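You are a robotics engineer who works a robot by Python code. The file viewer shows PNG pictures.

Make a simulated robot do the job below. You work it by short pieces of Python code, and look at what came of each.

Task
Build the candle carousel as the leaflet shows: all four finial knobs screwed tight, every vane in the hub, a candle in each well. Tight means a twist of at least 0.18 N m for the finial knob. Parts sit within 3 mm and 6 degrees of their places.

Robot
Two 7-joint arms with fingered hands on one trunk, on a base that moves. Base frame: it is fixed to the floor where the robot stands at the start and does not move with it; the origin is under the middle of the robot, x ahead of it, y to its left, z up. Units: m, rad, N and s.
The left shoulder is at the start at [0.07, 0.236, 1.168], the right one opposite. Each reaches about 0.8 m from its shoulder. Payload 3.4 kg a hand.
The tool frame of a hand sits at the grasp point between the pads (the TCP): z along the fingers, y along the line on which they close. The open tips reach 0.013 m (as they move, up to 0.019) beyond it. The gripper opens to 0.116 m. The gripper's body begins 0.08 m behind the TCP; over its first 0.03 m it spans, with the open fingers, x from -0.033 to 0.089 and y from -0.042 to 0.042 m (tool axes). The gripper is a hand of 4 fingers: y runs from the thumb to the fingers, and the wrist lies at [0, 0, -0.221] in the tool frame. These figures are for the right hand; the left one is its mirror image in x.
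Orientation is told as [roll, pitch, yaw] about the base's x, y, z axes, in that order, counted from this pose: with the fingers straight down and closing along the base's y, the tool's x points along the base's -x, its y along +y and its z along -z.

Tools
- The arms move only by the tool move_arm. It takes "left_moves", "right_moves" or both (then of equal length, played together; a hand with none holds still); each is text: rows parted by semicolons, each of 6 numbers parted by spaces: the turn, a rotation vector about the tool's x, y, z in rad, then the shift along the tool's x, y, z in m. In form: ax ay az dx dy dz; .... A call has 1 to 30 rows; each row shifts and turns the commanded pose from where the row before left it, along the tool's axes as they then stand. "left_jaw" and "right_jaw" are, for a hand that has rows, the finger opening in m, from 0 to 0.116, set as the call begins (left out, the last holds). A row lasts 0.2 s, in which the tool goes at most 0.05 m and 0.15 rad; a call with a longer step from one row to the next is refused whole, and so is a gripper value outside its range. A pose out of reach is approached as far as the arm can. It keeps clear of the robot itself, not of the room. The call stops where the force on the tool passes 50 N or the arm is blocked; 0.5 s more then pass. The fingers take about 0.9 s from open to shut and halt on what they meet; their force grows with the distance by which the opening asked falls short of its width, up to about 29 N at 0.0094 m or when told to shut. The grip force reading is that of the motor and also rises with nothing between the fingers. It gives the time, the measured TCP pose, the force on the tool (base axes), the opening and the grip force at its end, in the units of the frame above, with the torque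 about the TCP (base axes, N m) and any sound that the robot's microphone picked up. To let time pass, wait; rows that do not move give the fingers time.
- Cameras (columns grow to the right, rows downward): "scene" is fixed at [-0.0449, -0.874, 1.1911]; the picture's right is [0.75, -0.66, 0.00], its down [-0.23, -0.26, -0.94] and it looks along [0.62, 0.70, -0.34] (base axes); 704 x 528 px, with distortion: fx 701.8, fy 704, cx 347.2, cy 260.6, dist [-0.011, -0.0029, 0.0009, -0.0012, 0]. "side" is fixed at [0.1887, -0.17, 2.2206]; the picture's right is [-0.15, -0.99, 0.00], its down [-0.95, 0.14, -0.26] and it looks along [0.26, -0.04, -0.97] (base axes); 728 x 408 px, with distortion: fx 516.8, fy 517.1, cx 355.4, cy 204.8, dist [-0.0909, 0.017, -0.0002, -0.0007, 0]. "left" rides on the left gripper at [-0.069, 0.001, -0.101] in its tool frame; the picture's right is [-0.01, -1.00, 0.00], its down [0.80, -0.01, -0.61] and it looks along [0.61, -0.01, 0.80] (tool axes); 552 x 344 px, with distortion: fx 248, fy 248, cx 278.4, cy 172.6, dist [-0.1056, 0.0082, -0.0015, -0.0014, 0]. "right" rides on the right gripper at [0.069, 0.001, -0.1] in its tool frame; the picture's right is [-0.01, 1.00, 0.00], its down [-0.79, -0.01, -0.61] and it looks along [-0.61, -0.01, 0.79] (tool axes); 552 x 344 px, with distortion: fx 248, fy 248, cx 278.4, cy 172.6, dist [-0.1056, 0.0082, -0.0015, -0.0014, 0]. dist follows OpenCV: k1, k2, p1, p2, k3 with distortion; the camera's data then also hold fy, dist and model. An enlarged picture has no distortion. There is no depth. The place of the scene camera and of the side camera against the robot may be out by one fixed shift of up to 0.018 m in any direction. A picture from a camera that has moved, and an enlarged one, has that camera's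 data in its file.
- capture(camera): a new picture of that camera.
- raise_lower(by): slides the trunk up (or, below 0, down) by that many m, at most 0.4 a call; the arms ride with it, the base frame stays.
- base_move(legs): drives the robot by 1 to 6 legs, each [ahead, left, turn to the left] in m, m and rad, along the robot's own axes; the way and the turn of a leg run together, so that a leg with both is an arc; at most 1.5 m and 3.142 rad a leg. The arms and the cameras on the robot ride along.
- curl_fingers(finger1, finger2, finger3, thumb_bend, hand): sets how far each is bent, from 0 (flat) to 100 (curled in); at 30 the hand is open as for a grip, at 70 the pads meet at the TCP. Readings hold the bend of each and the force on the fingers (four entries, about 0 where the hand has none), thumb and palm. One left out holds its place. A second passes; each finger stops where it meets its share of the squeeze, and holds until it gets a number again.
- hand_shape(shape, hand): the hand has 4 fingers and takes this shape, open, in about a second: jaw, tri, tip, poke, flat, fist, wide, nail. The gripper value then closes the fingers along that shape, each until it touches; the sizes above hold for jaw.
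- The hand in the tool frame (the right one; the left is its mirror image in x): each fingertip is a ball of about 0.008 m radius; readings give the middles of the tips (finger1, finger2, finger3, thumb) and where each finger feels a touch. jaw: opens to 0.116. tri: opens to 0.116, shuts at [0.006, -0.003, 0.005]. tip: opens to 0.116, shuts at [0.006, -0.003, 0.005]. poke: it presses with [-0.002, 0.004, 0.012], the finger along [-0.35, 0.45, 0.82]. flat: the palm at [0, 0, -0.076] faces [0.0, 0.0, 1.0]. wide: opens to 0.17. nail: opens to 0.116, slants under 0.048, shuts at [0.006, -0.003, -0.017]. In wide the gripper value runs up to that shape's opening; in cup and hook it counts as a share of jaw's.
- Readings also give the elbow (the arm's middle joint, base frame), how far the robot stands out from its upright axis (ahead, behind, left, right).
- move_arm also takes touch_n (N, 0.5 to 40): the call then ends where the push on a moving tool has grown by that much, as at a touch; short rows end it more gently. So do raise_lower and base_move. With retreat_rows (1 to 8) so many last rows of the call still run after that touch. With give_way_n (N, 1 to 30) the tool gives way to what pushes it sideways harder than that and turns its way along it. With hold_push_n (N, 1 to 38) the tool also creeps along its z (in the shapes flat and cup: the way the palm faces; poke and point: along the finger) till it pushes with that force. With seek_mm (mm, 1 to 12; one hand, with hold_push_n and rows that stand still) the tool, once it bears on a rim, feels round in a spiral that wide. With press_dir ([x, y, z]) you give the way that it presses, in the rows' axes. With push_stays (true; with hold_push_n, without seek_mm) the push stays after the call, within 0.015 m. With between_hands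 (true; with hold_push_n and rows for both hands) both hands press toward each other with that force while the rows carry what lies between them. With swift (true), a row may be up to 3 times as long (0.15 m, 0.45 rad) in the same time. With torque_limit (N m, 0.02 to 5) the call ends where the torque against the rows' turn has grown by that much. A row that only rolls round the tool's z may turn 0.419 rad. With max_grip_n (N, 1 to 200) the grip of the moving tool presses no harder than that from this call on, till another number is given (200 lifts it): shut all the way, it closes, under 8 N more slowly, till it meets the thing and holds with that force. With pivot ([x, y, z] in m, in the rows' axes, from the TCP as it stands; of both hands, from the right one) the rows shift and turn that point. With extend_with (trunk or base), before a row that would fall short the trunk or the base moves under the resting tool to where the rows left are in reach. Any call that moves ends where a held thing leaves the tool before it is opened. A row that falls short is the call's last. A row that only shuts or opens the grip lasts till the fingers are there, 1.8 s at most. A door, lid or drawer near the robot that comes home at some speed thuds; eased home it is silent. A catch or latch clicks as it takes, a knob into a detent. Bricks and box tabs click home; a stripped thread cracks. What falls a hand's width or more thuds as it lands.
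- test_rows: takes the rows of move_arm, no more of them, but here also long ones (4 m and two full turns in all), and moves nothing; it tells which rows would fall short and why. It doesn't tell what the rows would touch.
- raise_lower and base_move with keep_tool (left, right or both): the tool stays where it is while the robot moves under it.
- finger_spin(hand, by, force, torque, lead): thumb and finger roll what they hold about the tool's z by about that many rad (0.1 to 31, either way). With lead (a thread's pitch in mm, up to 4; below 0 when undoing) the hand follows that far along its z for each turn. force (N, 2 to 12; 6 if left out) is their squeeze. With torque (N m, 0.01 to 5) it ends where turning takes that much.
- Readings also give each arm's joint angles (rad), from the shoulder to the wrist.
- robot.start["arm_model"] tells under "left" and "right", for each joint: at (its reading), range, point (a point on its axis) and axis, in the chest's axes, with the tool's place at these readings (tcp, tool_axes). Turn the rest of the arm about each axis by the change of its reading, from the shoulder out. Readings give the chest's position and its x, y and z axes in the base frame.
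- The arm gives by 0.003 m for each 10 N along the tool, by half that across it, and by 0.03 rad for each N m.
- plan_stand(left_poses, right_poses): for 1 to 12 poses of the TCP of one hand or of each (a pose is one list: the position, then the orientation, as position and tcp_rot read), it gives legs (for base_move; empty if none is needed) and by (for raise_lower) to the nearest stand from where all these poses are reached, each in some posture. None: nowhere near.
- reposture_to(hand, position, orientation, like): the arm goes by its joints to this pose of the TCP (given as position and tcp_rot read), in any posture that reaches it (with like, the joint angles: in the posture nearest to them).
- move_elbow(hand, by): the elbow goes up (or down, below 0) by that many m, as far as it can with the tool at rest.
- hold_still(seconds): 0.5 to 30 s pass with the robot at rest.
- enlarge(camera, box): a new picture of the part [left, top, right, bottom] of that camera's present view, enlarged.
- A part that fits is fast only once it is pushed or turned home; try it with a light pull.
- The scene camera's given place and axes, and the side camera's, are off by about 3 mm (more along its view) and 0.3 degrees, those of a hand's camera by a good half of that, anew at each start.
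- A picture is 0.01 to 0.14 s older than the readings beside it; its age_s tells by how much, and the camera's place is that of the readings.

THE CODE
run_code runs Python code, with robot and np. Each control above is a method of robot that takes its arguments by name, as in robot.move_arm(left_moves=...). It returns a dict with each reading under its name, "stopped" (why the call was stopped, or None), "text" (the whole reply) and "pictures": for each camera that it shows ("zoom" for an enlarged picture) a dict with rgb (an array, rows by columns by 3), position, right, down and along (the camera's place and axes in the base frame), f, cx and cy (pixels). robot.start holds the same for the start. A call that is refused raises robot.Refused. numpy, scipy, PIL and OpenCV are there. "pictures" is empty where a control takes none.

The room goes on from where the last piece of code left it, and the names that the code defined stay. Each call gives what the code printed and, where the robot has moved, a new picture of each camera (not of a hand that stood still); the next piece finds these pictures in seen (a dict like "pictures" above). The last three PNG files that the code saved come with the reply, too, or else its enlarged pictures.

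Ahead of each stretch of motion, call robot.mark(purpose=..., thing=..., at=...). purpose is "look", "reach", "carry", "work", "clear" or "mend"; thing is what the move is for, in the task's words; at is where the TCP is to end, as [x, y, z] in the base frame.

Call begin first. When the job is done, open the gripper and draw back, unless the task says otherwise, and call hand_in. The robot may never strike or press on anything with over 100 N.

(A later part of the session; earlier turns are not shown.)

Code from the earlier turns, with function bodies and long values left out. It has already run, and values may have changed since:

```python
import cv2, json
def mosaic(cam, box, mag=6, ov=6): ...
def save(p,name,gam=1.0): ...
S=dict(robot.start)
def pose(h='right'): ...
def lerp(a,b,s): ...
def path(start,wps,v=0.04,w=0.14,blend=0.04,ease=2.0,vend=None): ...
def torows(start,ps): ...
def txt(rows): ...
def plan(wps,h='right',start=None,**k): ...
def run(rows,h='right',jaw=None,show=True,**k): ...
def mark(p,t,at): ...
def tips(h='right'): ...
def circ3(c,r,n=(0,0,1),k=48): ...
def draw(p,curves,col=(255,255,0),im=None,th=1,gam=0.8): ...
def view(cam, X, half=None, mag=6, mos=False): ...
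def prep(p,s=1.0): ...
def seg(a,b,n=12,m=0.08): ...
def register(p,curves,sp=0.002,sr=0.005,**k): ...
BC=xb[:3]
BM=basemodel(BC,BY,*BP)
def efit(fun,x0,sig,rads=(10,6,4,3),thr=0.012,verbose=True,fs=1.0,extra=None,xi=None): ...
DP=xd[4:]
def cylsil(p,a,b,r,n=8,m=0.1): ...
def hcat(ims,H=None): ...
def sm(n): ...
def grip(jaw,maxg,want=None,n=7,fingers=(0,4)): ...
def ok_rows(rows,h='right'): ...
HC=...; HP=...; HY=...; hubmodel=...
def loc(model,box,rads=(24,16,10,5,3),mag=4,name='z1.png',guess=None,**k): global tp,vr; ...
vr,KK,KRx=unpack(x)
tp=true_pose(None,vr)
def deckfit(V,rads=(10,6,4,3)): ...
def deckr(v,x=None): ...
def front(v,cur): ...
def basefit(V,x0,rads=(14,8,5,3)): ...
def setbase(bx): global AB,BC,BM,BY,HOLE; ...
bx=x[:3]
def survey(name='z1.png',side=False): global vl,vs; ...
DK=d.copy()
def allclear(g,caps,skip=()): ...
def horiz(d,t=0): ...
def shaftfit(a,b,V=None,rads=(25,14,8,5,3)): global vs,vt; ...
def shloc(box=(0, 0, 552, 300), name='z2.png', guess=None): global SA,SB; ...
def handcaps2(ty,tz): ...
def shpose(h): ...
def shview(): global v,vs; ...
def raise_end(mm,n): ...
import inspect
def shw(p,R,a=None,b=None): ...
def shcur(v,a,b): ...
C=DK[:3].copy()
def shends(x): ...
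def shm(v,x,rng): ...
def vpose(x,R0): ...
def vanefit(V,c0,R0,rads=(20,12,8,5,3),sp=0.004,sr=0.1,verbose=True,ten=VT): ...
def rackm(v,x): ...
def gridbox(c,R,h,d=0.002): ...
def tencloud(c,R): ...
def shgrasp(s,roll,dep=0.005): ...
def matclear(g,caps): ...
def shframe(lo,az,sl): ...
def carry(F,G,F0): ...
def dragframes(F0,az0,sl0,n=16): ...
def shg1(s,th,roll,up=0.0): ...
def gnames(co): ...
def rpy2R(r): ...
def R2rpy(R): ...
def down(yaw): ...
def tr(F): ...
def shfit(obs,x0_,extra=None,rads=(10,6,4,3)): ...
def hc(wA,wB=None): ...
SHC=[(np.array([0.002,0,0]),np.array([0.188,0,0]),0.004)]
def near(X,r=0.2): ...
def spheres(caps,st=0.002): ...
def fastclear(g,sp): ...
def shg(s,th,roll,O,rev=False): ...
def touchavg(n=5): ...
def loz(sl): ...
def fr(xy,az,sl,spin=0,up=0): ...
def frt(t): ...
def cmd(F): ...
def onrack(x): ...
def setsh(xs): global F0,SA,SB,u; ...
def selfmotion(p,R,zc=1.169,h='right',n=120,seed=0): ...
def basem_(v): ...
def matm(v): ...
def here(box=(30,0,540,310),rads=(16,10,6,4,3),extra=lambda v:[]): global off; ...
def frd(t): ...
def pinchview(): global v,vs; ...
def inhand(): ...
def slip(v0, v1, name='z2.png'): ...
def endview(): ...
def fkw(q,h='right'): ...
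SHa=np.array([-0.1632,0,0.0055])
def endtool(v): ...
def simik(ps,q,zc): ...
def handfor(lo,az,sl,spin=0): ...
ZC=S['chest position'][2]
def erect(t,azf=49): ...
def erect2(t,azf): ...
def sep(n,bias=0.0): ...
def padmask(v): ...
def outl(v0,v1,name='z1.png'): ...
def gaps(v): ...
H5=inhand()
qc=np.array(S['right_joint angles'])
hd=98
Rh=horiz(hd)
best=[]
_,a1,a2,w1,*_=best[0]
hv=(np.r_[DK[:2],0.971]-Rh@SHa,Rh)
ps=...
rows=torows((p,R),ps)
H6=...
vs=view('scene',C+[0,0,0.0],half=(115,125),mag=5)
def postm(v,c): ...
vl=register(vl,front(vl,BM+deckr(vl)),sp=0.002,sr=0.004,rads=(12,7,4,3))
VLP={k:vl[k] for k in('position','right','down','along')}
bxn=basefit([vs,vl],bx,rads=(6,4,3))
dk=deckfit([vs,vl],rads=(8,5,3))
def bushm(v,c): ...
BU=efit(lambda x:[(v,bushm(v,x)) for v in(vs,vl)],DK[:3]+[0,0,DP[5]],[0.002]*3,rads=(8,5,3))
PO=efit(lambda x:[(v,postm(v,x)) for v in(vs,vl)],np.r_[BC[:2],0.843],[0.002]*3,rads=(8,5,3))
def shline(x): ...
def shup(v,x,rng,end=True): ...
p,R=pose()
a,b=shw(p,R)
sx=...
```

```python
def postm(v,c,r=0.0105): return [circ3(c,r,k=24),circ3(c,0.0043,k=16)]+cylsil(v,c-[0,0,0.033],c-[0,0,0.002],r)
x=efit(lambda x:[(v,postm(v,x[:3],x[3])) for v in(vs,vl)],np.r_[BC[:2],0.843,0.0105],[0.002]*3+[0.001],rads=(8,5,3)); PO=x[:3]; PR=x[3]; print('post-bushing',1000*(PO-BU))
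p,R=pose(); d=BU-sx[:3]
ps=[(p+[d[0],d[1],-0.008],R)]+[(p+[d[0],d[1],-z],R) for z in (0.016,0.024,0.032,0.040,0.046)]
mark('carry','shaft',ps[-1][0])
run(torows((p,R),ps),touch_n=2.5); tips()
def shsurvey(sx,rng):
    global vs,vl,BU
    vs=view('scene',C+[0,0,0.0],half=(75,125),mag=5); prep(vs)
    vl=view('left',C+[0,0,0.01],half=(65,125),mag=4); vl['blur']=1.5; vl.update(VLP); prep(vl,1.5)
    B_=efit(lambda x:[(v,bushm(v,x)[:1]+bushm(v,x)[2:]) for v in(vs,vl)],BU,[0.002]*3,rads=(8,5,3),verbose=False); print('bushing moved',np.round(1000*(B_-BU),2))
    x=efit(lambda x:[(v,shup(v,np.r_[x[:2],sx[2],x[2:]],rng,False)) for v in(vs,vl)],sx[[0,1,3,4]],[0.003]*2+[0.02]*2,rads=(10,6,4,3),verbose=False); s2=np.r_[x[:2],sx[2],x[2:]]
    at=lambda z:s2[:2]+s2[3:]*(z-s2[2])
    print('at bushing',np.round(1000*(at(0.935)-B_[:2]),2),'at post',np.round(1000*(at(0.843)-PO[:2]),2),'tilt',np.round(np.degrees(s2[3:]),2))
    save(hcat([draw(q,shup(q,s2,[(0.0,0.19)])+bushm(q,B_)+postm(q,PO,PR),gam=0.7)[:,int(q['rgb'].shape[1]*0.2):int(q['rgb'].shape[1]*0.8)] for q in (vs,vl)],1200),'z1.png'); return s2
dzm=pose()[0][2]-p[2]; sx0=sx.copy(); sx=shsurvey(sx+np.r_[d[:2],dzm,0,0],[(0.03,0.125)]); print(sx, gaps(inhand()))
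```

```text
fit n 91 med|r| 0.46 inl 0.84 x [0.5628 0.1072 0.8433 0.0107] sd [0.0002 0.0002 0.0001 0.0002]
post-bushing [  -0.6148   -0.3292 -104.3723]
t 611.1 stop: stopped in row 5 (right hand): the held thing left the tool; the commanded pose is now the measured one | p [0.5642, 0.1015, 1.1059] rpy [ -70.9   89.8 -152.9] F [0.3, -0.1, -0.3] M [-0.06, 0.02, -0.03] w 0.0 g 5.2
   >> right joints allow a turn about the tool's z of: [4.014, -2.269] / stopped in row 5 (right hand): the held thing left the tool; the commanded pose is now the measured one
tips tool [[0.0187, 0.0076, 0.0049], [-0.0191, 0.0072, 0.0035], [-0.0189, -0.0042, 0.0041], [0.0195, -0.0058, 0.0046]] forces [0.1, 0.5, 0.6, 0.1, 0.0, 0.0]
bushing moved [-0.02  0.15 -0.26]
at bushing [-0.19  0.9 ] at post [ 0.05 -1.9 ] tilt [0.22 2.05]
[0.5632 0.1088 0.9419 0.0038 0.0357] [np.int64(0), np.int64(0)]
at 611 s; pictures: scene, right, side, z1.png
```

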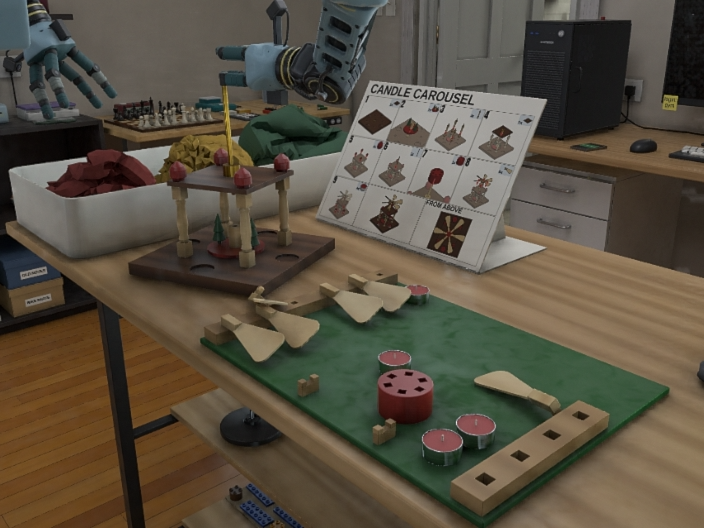

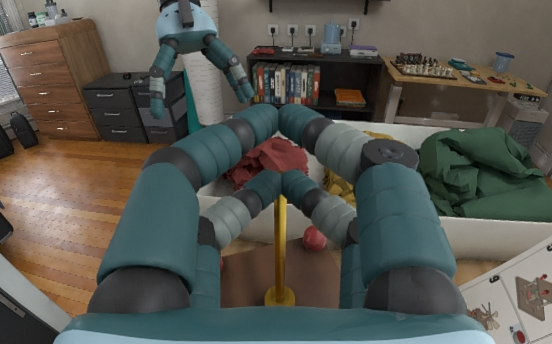

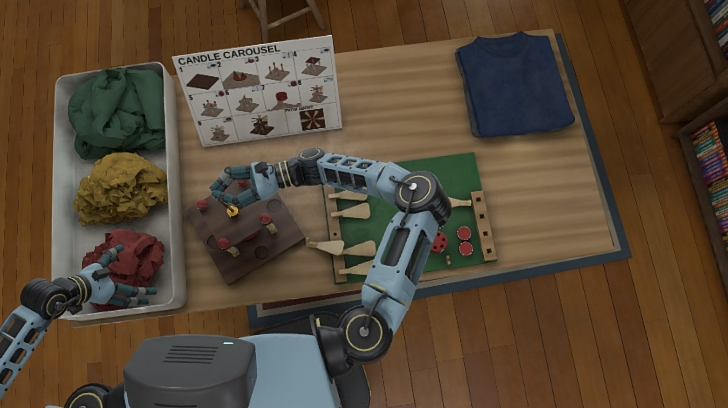

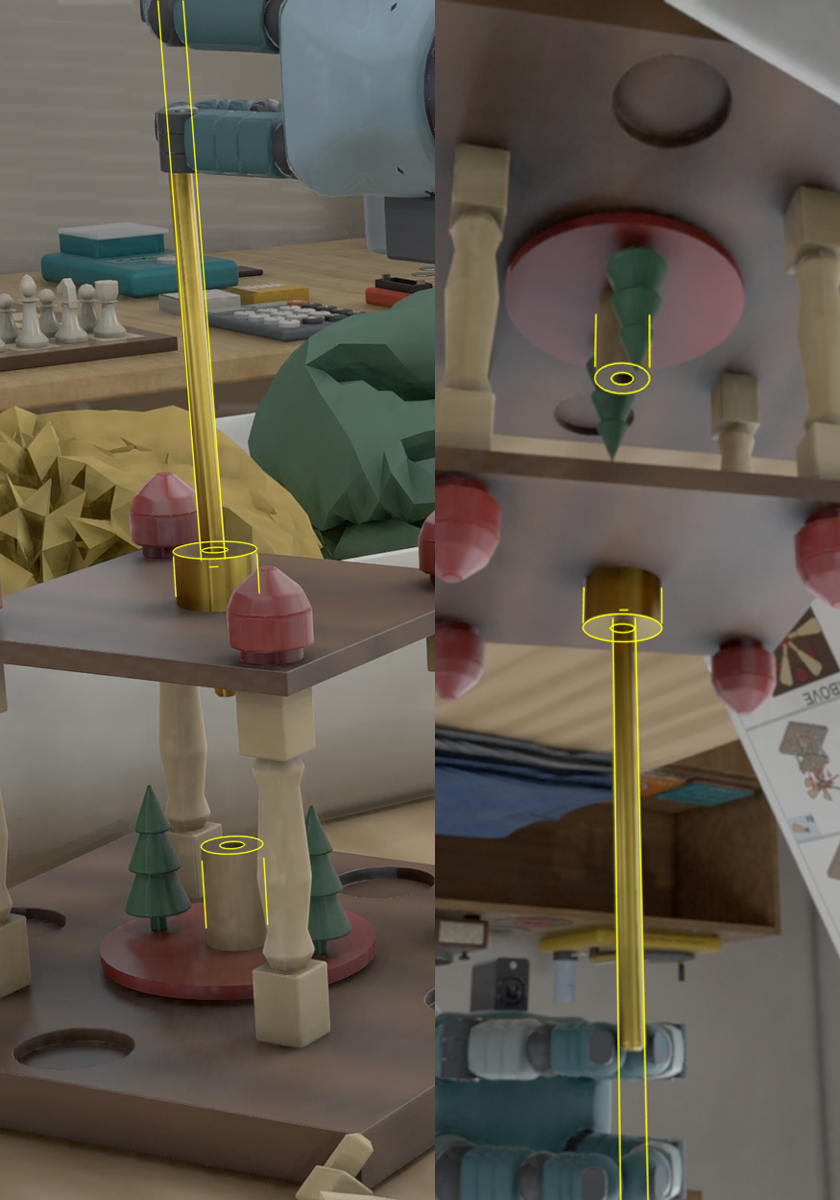

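```python
p,R=pose(); mark('mend','shaft',p-R[:,2]*0.008)
run(torows((p,R),[(p-R[:,2]*0.008*s,R) for s in np.linspace(0,1,7)[1:]])+[np.zeros(6)]*2); tips()
sx=shsurvey(np.r_[BU[:2],0.843,0,0],[(0.003,0.04),(0.11,0.16)])
```

```text
t 612.8 stop: None | p [0.5655, 0.0933, 1.1059] rpy [-98.   89.9 179.9] F [-0.1, 0.3, 0.3] M [-0.01, 0.02, -0.01] w 0.0 g 9.9
   >> right joints allow a turn about the tool's z of: [4.014, -2.269]
tips tool [[0.02, 0.0049, 0.0044], [-0.0188, 0.0039, 0.0043], [-0.0189, -0.0042, 0.0041], [0.0194, -0.0044, 0.0034]] forces [0.1, 0.0, 0.0, 0.1, 0.0, 0.0]
bushing moved [-0.09 -0.08 -0.19]
at bushing [0.07 0.25] at post [ 1.34 -2.71] tilt [-0.46  2.  ]
at 613 s; pictures: scene, right, side, z1.png
```

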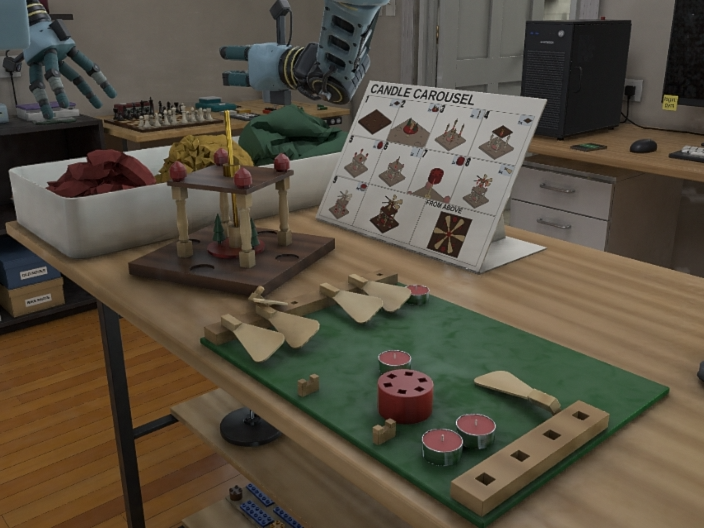

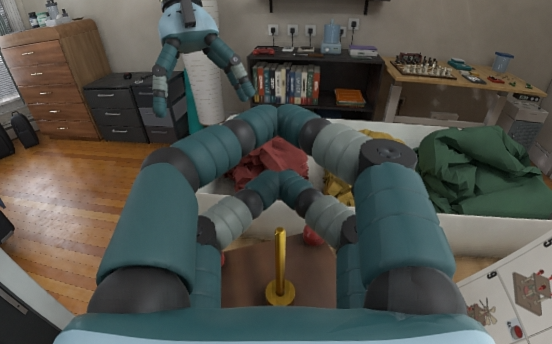

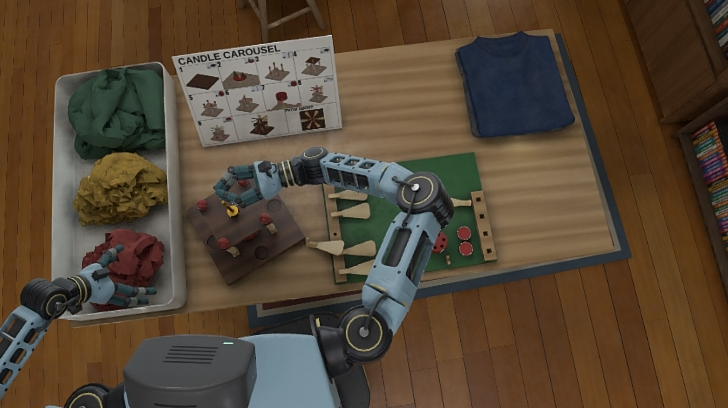

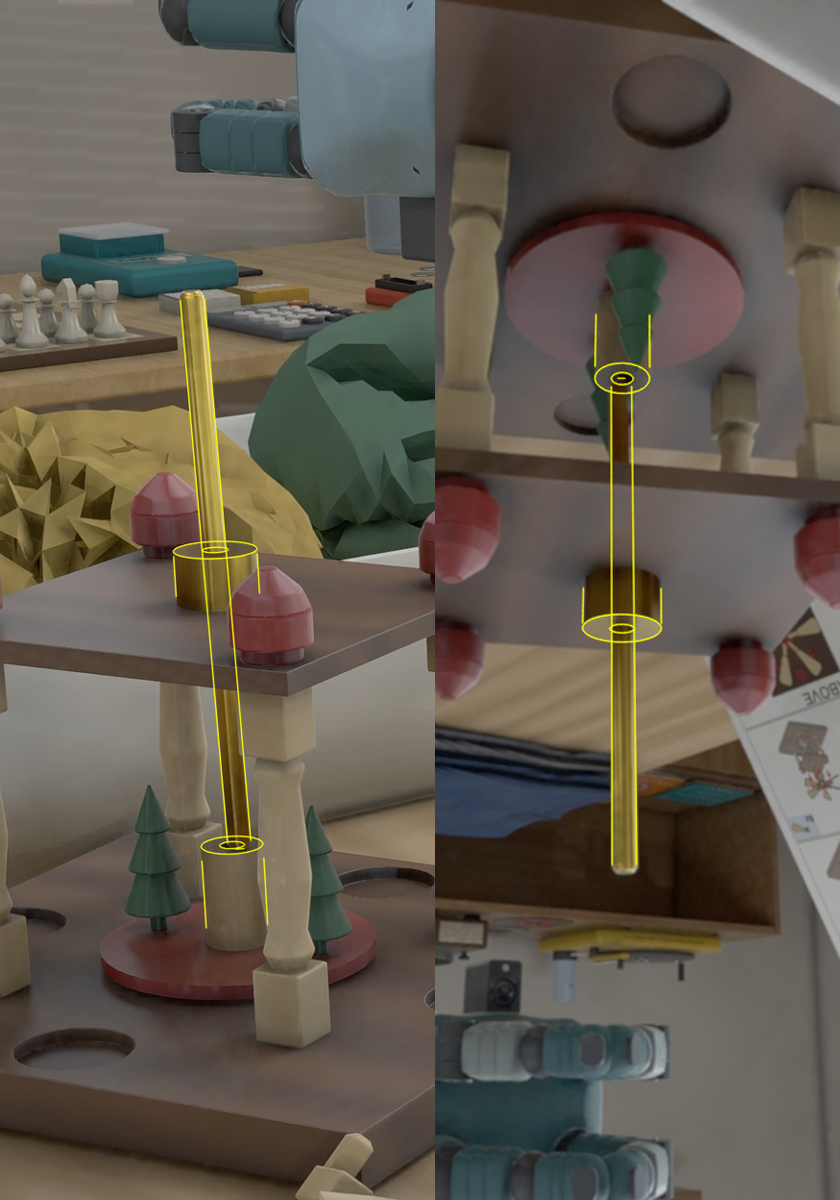

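```python
p,R=pose(); off=np.array([-0.0017,0.001,-0.0008]); Rh=horiz(98)
at=lambda s,z:np.r_[s[:2]+s[3:]*(z-s[2]),z]
OB=np.array([-0.0189,0.0003,0.0045])
g=(at(sx,1.023)-Rh@OB-off,Rh); print(g[0]-p, allclear((g[0]-[0,0,0.03],Rh),hc(0.018)))
mark('mend','shaft',g[0])
rows=plan([(g[0]+[0,0,0.025],Rh,0.008),g],v=0.012,ease=1.5)
run(rows,jaw=0.018,max_grip_n=5); tips()
def deckloc(box=(170,150,390,310),extra=lambda v:[],rads=(16,10,6,4,3),mag=4):
    global off
    p,R=pose(); loc(lambda v:front(v,deckr(v)+extra(v)),box,rads=rads,mag=mag,name=None,guess=(p+off,R)); off=tp[0]-p
setbase(bxn); bx=bxn; DK=dk.copy(); DK[3:]=0
sh_=lambda v:shup(v,sx,[(0.11,0.185)],False)+[circ3(at(sx,1.0335),0.0027,k=16)]
deckloc(box=(60,100,490,310),extra=sh_,mag=3)
print('shaft in tool at B',np.round(1000*((at(sx,1.023)-tp[0])@tp[1]-OB),1))
vs=view('scene',at(sx,1.02),half=(40,30)); vl=view('left',at(sx,1.02),half=(35,30)); vl.update(VLP)
TW=tp[0]+np.array(S['right_fingertips'])@tp[1].T
save(draw(vr,front(vr,deckr(vr)+sh_(vr))),'z1.png'); save(hcat([draw(q,[circ3(t,0.0075,q['along'],k=32) for t in TW]+sh_(q),gam=0.7) for q in(vs,vl)],500),'z2.png')
```

```text
[-0.0008  0.012  -0.0632] [('knobs', 20.8), ('deck', 23.5), ('pillars', 38.6)]
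t 614.9 stop: None | p [0.5644, 0.1056, 1.0443] rpy [-134.8   89.8  143. ] F [-0.2, -0.5, -0.1] M [0.01, 0.02, -0.02] w 0.0176 g 0.1
   >> right joints allow a turn about the tool's z of: [4.014, -2.094]
tips tool [[0.0186, 0.0173, 0.0053], [-0.0189, 0.0169, 0.0047], [-0.0189, -0.017, 0.0047], [0.0194, -0.0159, 0.005]] forces [0.0, 0.0, 0.0, 0.0, 0.1, 0.0]
fit n 156 med|r| 0.44 inl 0.93 x [ 0.0001  0.0009 -0.0019  0.0073 -0.0086 -0.0024] sd [0.0004 0.0003 0.0003 0.0016 0.0011 0.003 ]
true-read [-0.7177  2.4786 -2.0945]
shaft in tool at B [-0.3 -1.1 -1.9]
at 615 s; pictures: scene, right, side, z1.png, z2.png
```

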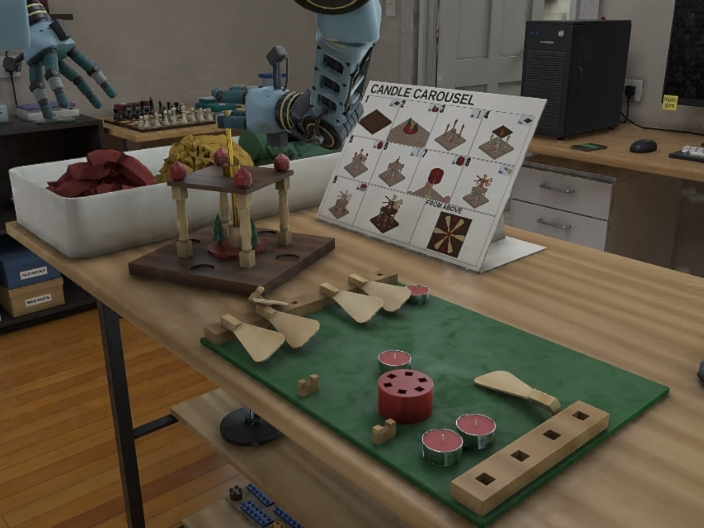

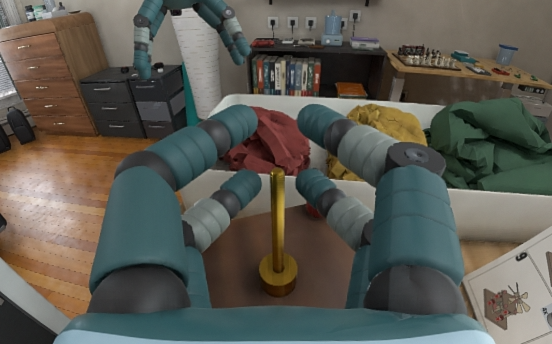

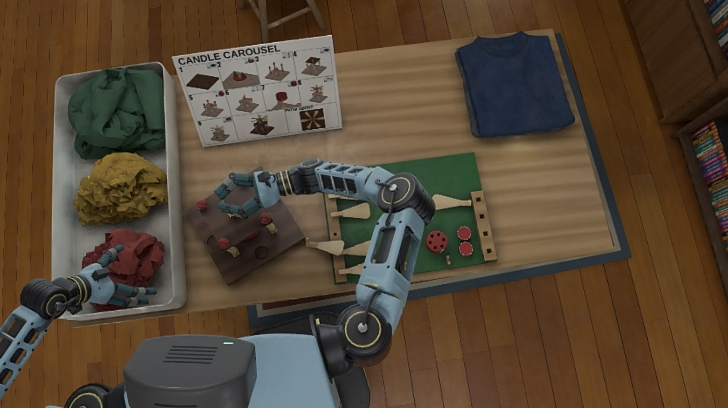

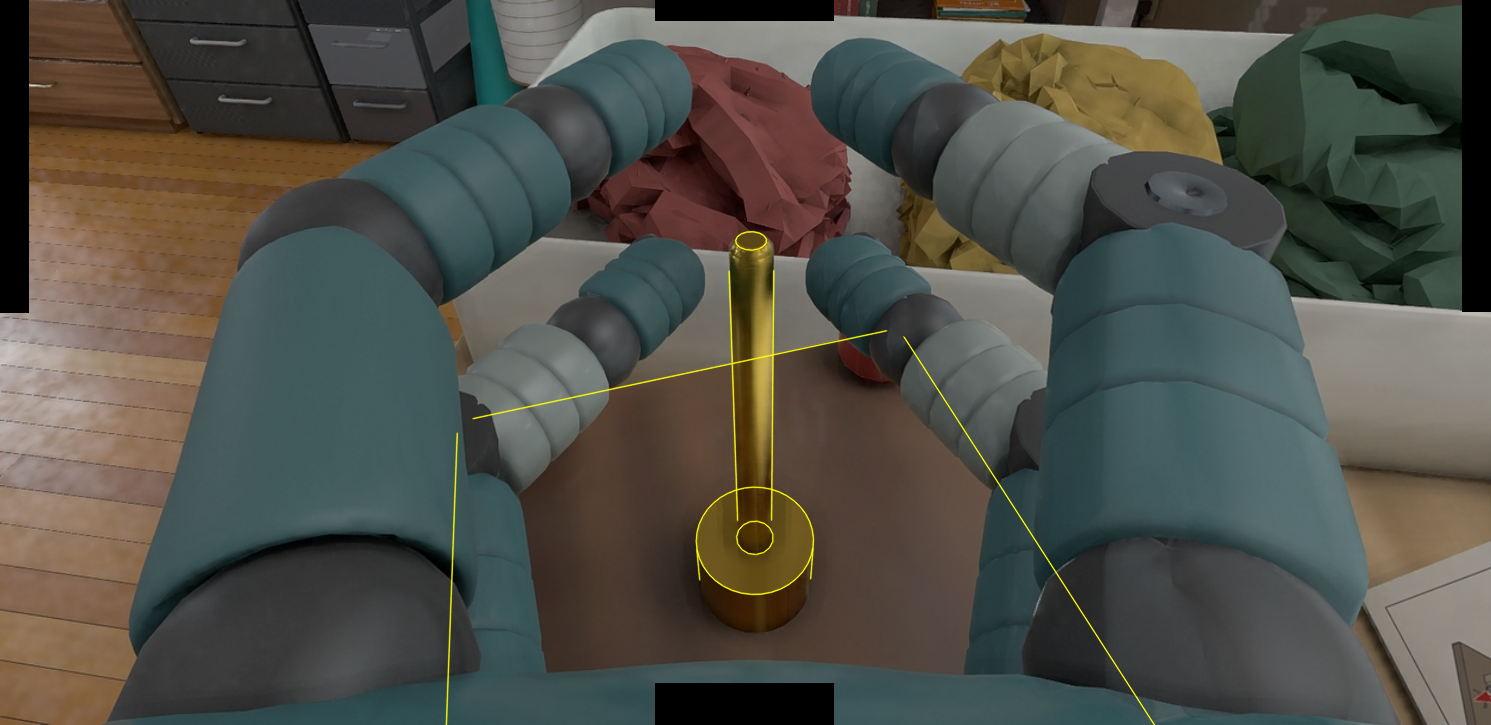

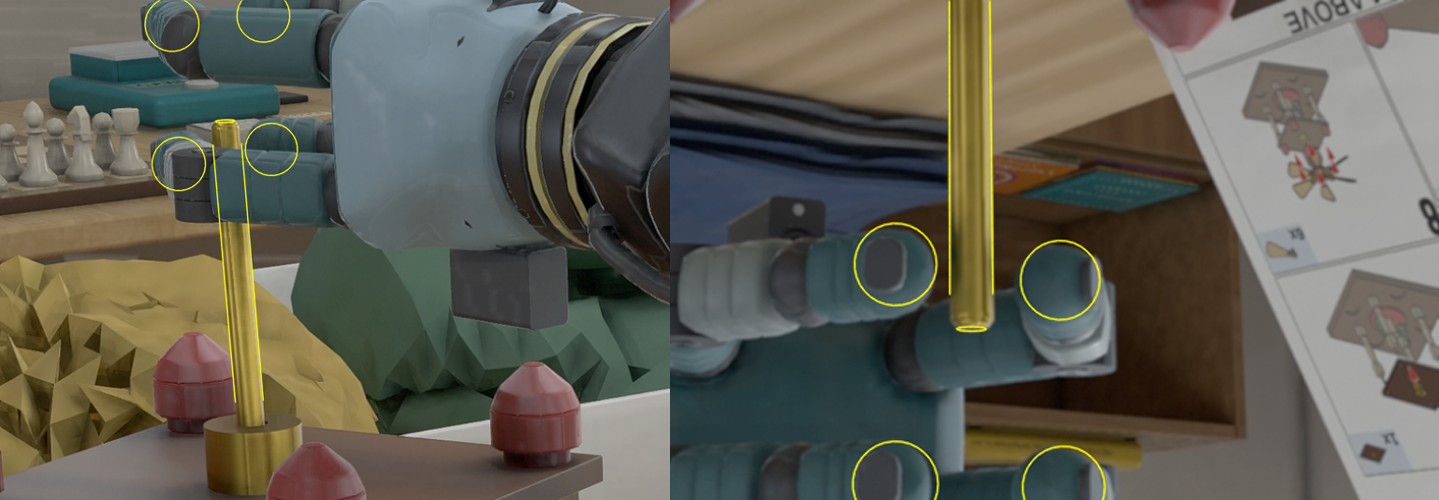

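```python
grip(0.0,5,want=3,fingers=(1,2),n=5); print(S.get('right_touch'))
p,R=pose(); g=p-R[:,2]*0.0032-R[:,1]*0.0002+[0,0,0.0005]
run(torows((p,R),[(p+(g-p)*s,R) for s in sm(3)])); tips(); print(1000*(pose()[0]-p))
sx=shsurvey(np.r_[PO[:2],0.843,0,0.005],[(0.003,0.04),(0.11,0.16)])
```

```text
t 616.6 stop: None | p [0.5644, 0.1059, 1.0442] rpy [ -97.6   89.8 -179.8] F [0.3, -0.1, -0.4] M [0.0, 0.02, 0.01] w 0.0008 g 5.0
   >> right joints allow a turn about the tool's z of: [4.014, -2.094]
tips tool [[0.0193, 0.0055, 0.004], [-0.0193, 0.0098, 0.0049], [-0.0195, -0.0107, 0.0048], [0.0185, -0.0053, 0.0041]] forces [0.0, 5.4, 5.4, 0.0, 0.1, 0.0]
[None, [-0.0187, 0.0028, 0.0045], [-0.019, -0.0053, 0.0038], None]
t 617.5 stop: None | p [0.5645, 0.1034, 1.0434] rpy [-118.5   89.8  159.3] F [0.7, -0.6, 1.0] M [0.03, 0.0, 0.03] w 0.0008 g 4.9
   >> right joints allow a turn about the tool's z of: [4.014, -2.094]
tips tool [[0.0193, 0.0055, 0.004], [-0.0193, 0.0098, 0.0049], [-0.0195, -0.0107, 0.0048], [0.0185, -0.0053, 0.0041]] forces [0.0, 5.3, 5.4, 0.0, 0.0, 0.0]
[ 0.1 -2.5 -0.8]
bushing moved [-0.11 -0.2  -0.26]
at bushing [-0.23 -0.75] at post [ 0.7 -1.7] tilt [-0.26  0.67]
at 617 s; pictures: scene, right, side, z1.png
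```

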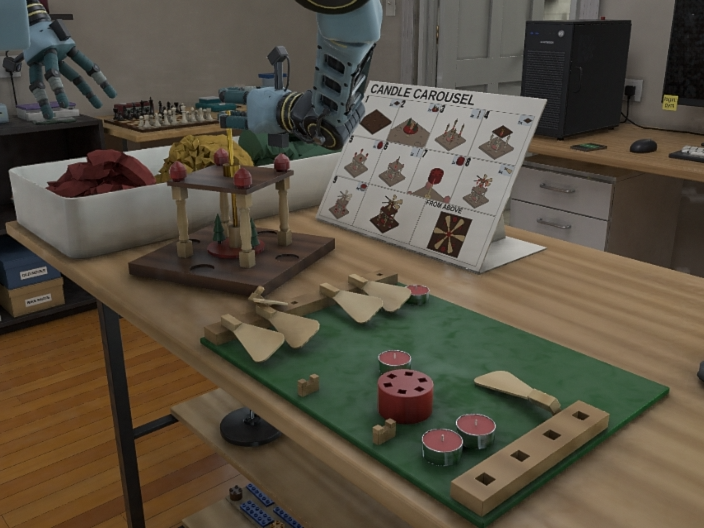

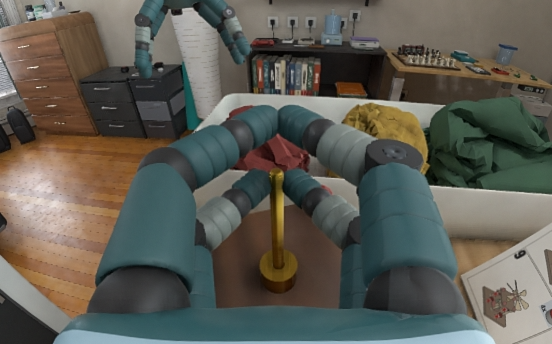

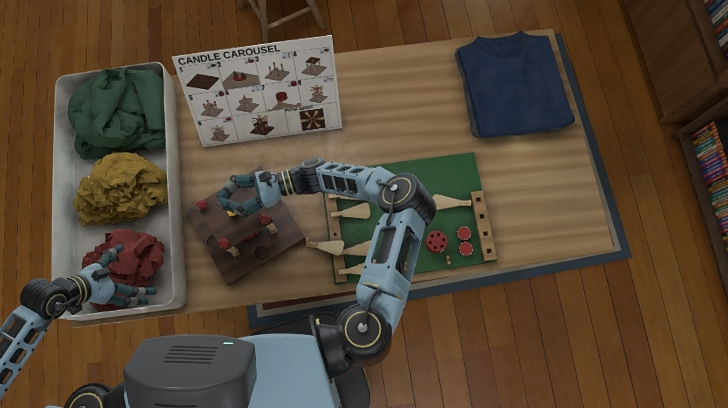

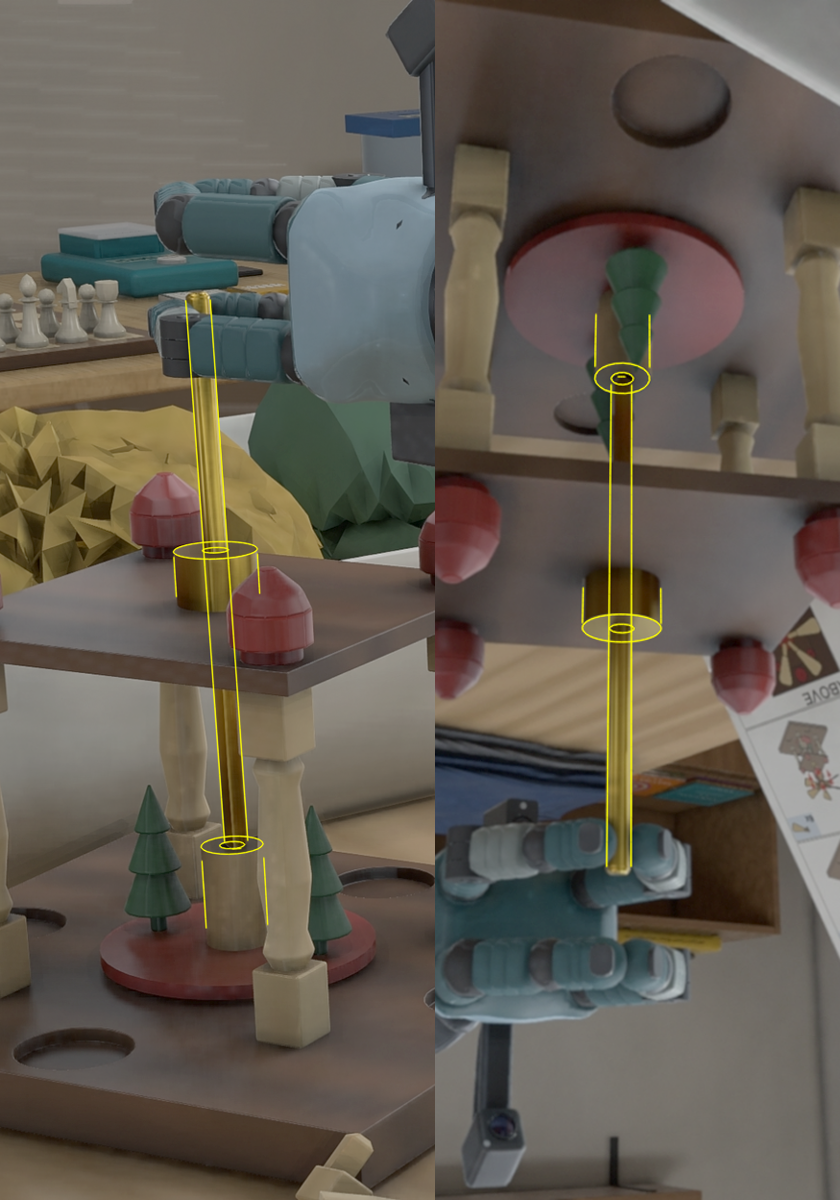

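```python
p,R=pose(); g=p+[0.0009,-0.0004,0.0022]
run(torows((p,R),[(p+(g-p)*s,R) for s in sm(2)]+[(g,R)]*2)); print(1000*(pose()[0]-p),S['right_mean force'])
sx=shsurvey(np.r_[PO[:2],0.843,0,0.0],[(0.003,0.04),(0.11,0.16)])
if np.linalg.norm(at(sx,0.843)[:2]-PO[:2])<0.0014:
    p,R=pose(); mark('work','shaft',p-[0,0,0.026])
    run(torows((p,R),[(p-[0,0,z],R) for z in (0.002,0.004,0.007,0.011,0.015,0.019,0.023,0.027,0.031,0.035,0.039)]),touch_n=3); tips(); print(1000*(pose()[0]-p))
    sx=shsurvey(np.r_[PO[:2],0.843+pose()[0][2]-p[2]+0.001,0,0.0],[(0.03,0.06),(0.135,0.16)])
```

```text
t 618.3 stop: None | p [0.5661, 0.1031, 1.0448] rpy [ -92.1   89.7 -174.3] F [-1.0, 0.3, -0.5] M [0.05, -0.03, -0.01] w 0.0006 g 5.1
   >> right joints allow a turn about the tool's z of: [4.014, -2.269]
[ 1.6 -0.3  1.4] [0.12, 0.54, -0.95]
bushing moved [-0.17 -0.39 -0.19]
at bushing [-0.1  -0.59] at post [0.06 0.6 ] tilt [ 0.18 -0.78]
t 621.1 stop: stopped in row 11 (right hand): the force on the tool changed by as much as was asked; the commanded pose now lies on the row's line, as far along as the tool got | p [0.5661, 0.1041, 1.0139] rpy [ -83.5   89.9 -165.6] F [0.4, 2.2, -2.5] M [0.06, -0.01, 0.0] w 0.0001 g 4.8
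   >> right joints allow a turn about the tool's z of: [4.014, -2.094] / stopped in row 11 (right hand): the force on the tool changed by as much as was asked; the commanded pose now lies on the row's line, as far along as the tool got
tips tool [[0.0185, 0.0047, 0.0026], [-0.0188, 0.0056, 0.0043], [-0.0188, -0.0045, 0.003], [0.0183, -0.0054, 0.0031]] forces [0.1, 3.1, 2.2, 0.0, 0.0, 0.0]
[  0.    1.  -30.9]
bushing moved [ 1.08 -4.51  1.46]
at bushing [-2.52  3.48] at post [ 1.02 -1.25] tilt [-1.15  0.34]
at 621 s; pictures: scene, right, side, z1.png
```

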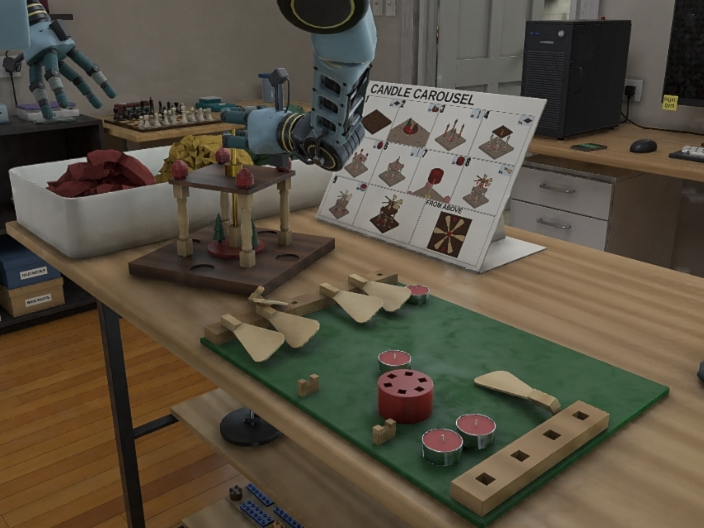

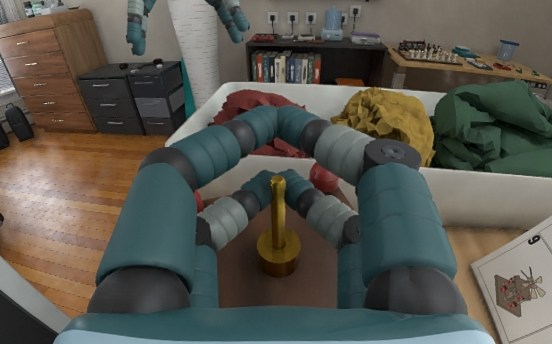

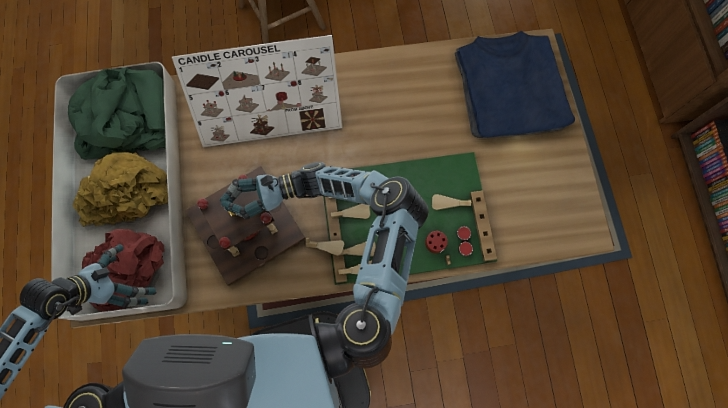

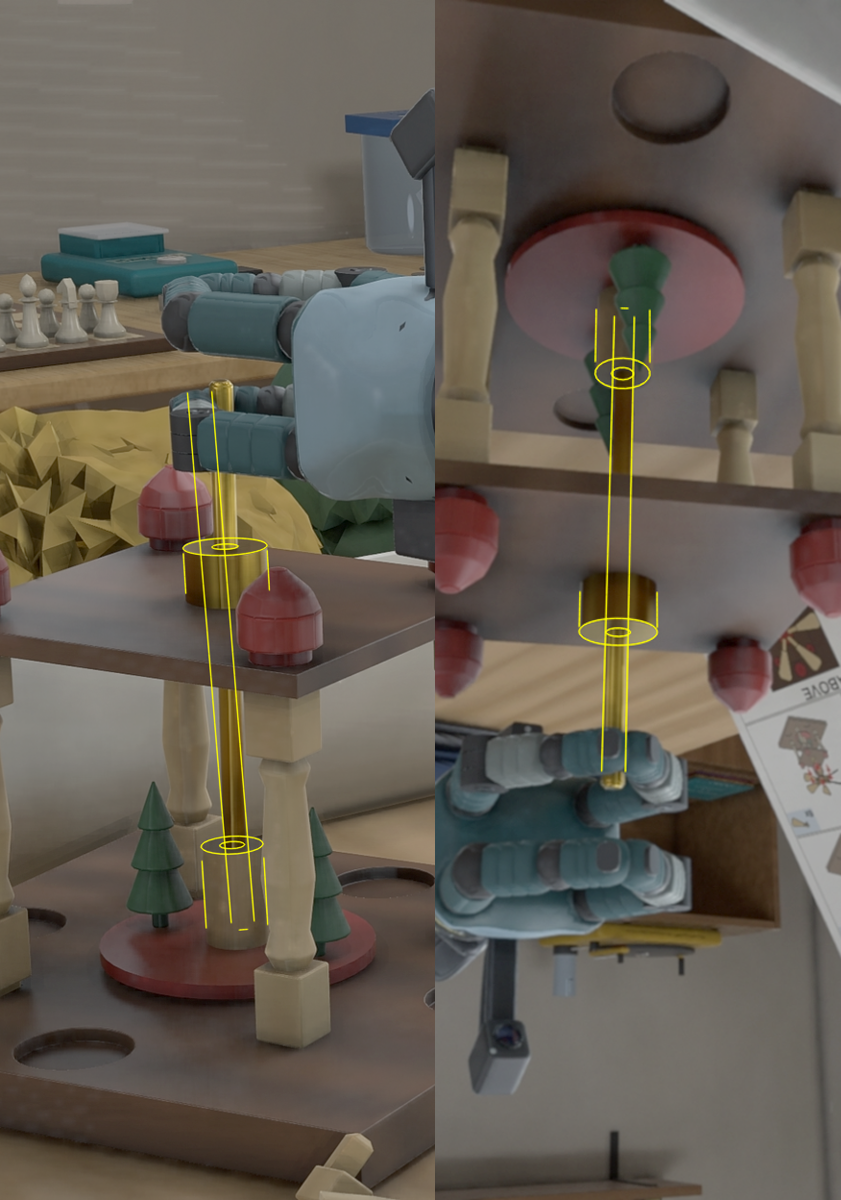

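```python
mark('clear','shaft',pose()[0])
run([np.zeros(6)]*2,jaw=0.012); run([np.zeros(6)]*2,jaw=0.03); tips()
vl=view('left',BC+[0,0,0.07],half=(100,110)); vl['blur']=1.5; vl.update(VLP); vl=register(vl,front(vl,BM),sp=0.0007,sr=0.0015,rads=(8,5,3)); print(1000*(vl['position']-VLP['position']))
b_,d_=survey('z2.png')
sx=shsurvey(np.r_[PO[:2],0.814,0,0.0],[(0.033,0.07),(0.137,0.16)])
```

```text
t 622.7 stop: None | p [0.5653, 0.1025, 1.0138] rpy [ -89.6   89.8 -171.8] F [0.3, -0.7, -0.1] M [-0.02, -0.02, 0.01] w 0.0128 g 0.1
   >> right joints allow a turn about the tool's z of: [4.014, -2.094]
t 623.6 stop: None | p [0.5653, 0.1025, 1.0138] rpy [ -96.1   90.  -178.4] F [0.4, -1.5, -0.2] M [0.03, 0.03, 0.04] w 0.0306 g 0.0
   >> right joints allow a turn about the tool's z of: [4.014, -2.094]
tips tool [[0.0187, 0.0226, 0.0052], [-0.0195, 0.0228, 0.0038], [-0.0192, -0.0231, 0.0052], [0.0196, -0.0229, 0.0037]] forces [0.0, 0.1, 0.0, 0.0, 0.0, 0.0]
fit n 182 med|r| 0.35 inl 0.91 x [-0.      0.0005  0.0003  0.0002  0.0008 -0.0005] sd [0.0003 0.0003 0.0003 0.0007 0.0008 0.0006]
[-0.0082  0.5492  0.3285]
base [-1.44  6.43] 1.56 [0.62, 0.51]
deck [-0.12 -0.7  -0.13] [-0.15 -0.09 -0.04] [0.72, 0.53]
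A [-0.1   1.04  0.06] [ 0.06 -0.16]
B [-0.04  0.47  0.38] [-0.53  0.02]
C [ 1.58 -1.89 -1.01] [-0.51 -0.85]
D [-0.22  0.08  0.44] [-0.89  0.44]
bushing moved [-0.27 -0.71 -0.16]
at bushing [0.05 0.23] at post [0.29 0.5 ] tilt [ 0.07 -0.41]
at 624 s; pictures: scene, right, side, z2.png, z1.png
```

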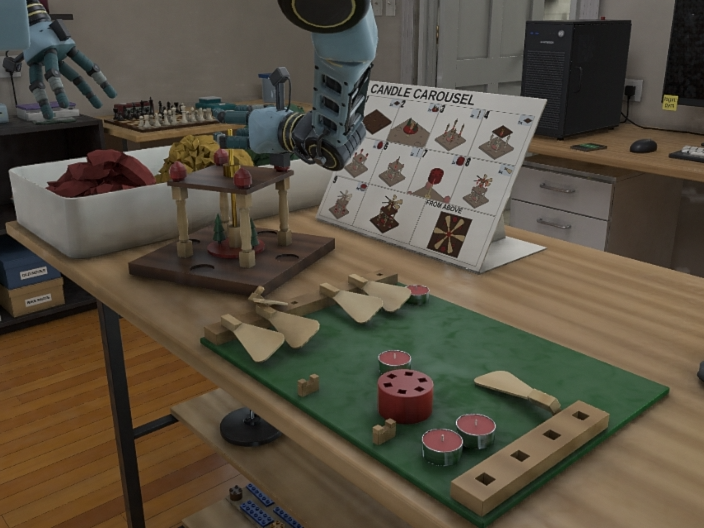

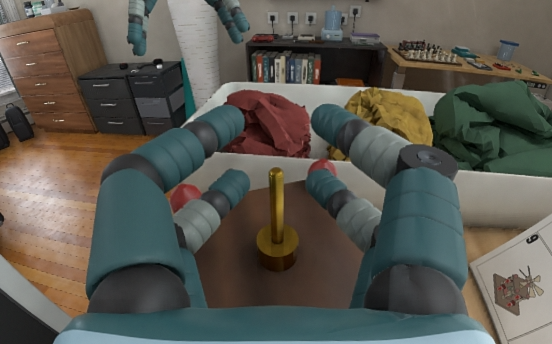

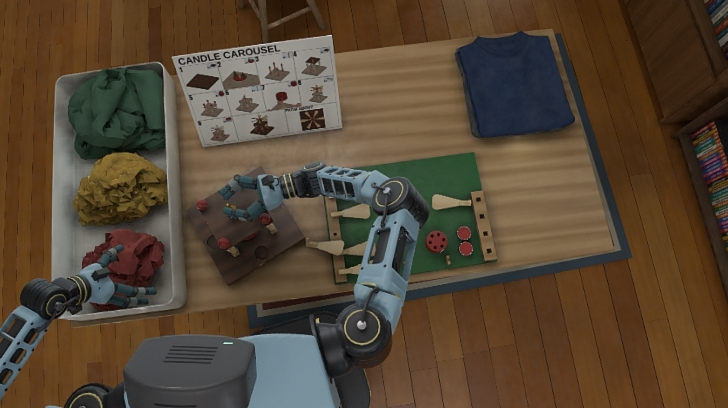

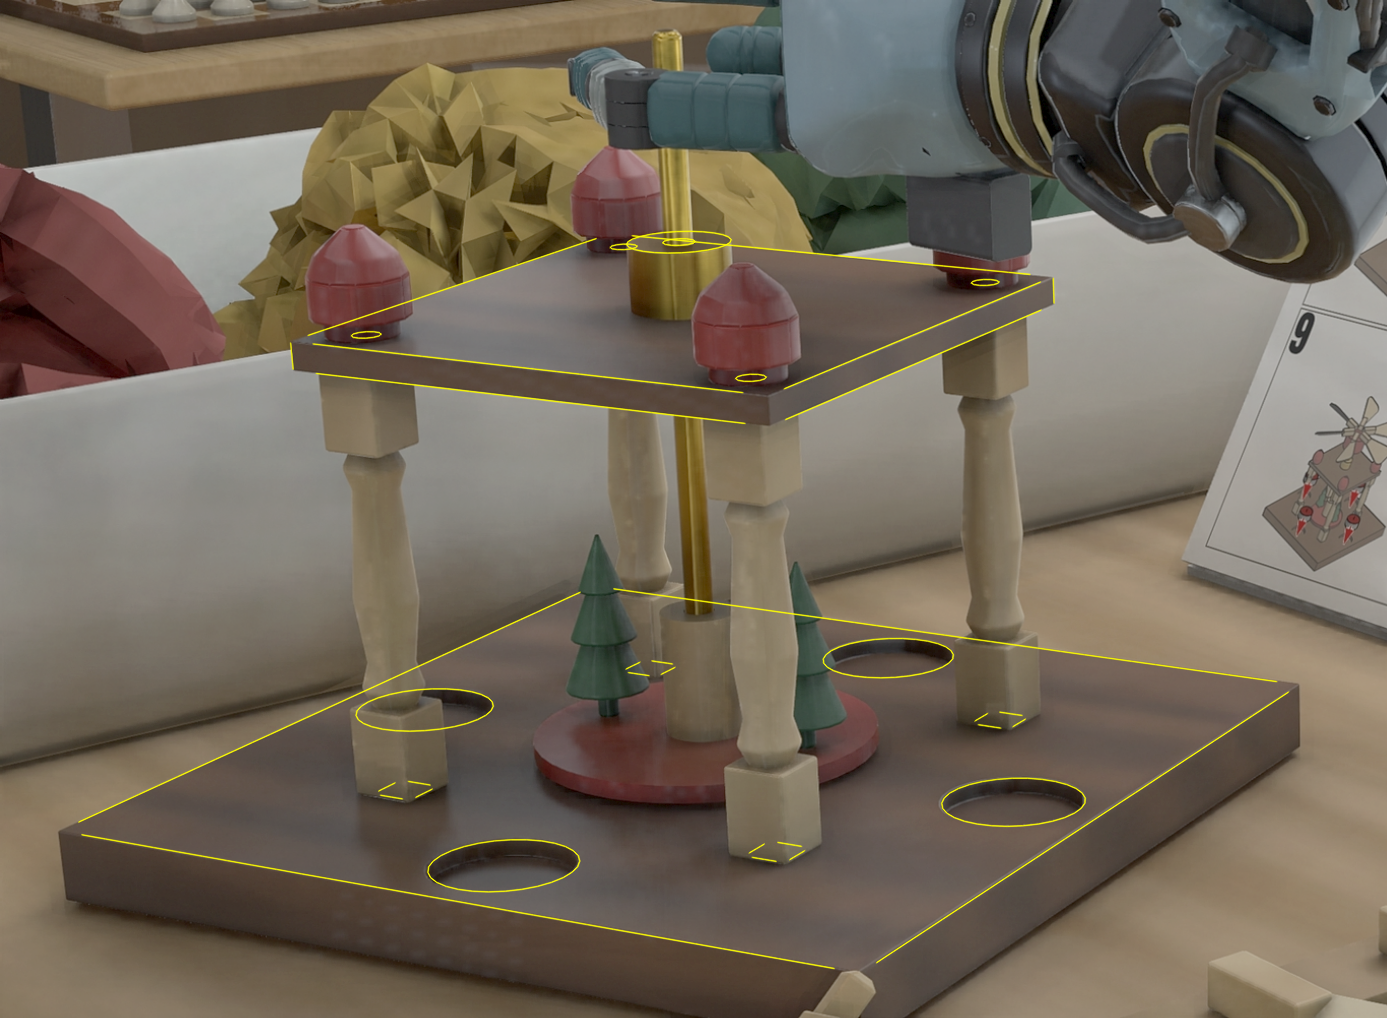

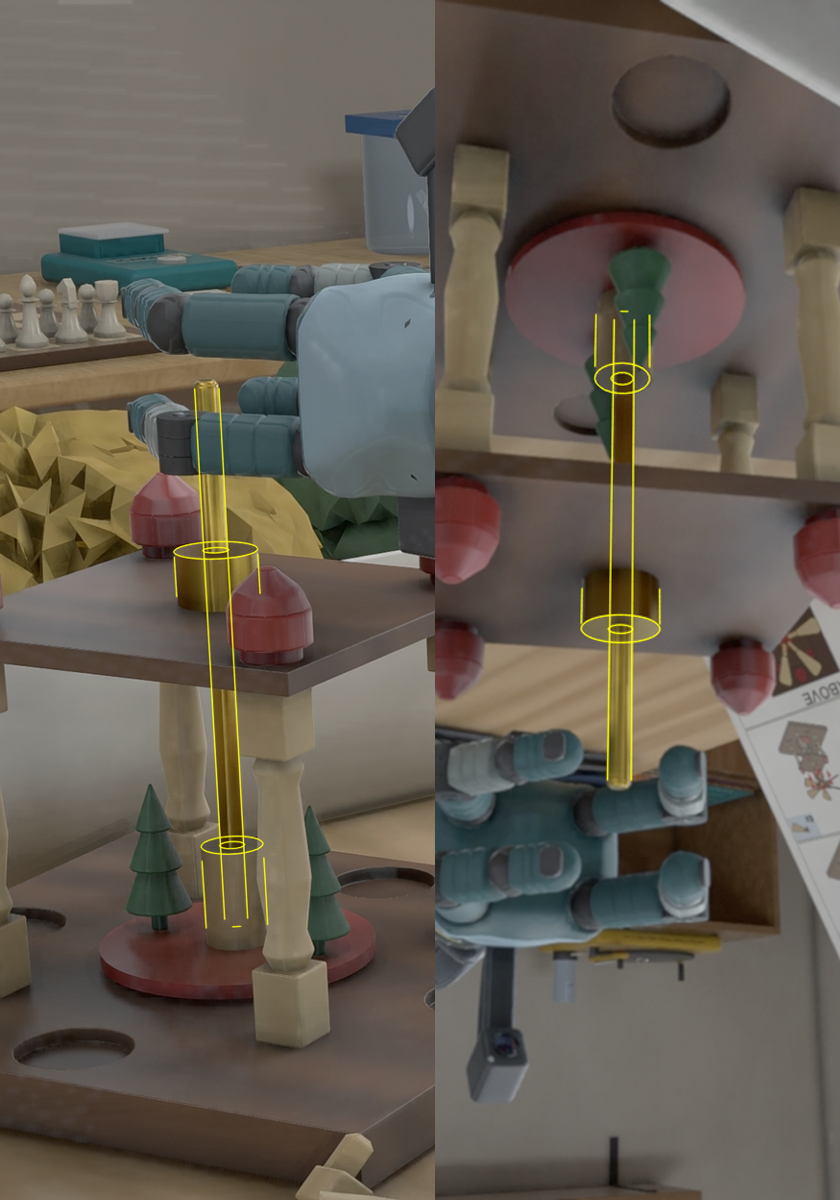

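```python
z=mosaic('scene',[318,135,528,262],mag=6); save((255*(z['rgb']/255.)**0.8).astype(np.uint8),'z1.png')
z=mosaic('side',[185,70,345,148],mag=6); im=(255*(z['rgb']/255.)**0.9).astype(np.uint8); save(cv2.resize(im,None,fx=1.7,fy=1.7,interpolation=cv2.INTER_CUBIC),'z2.png')
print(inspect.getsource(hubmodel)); print(HP,HC,HY)
```

```text
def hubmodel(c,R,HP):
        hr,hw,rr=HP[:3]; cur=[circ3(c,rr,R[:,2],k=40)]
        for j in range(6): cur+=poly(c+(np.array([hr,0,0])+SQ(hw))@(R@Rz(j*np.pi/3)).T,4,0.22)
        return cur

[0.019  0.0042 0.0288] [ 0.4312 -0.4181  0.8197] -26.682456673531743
at 624 s; pictures: z1.png, z2.png
```

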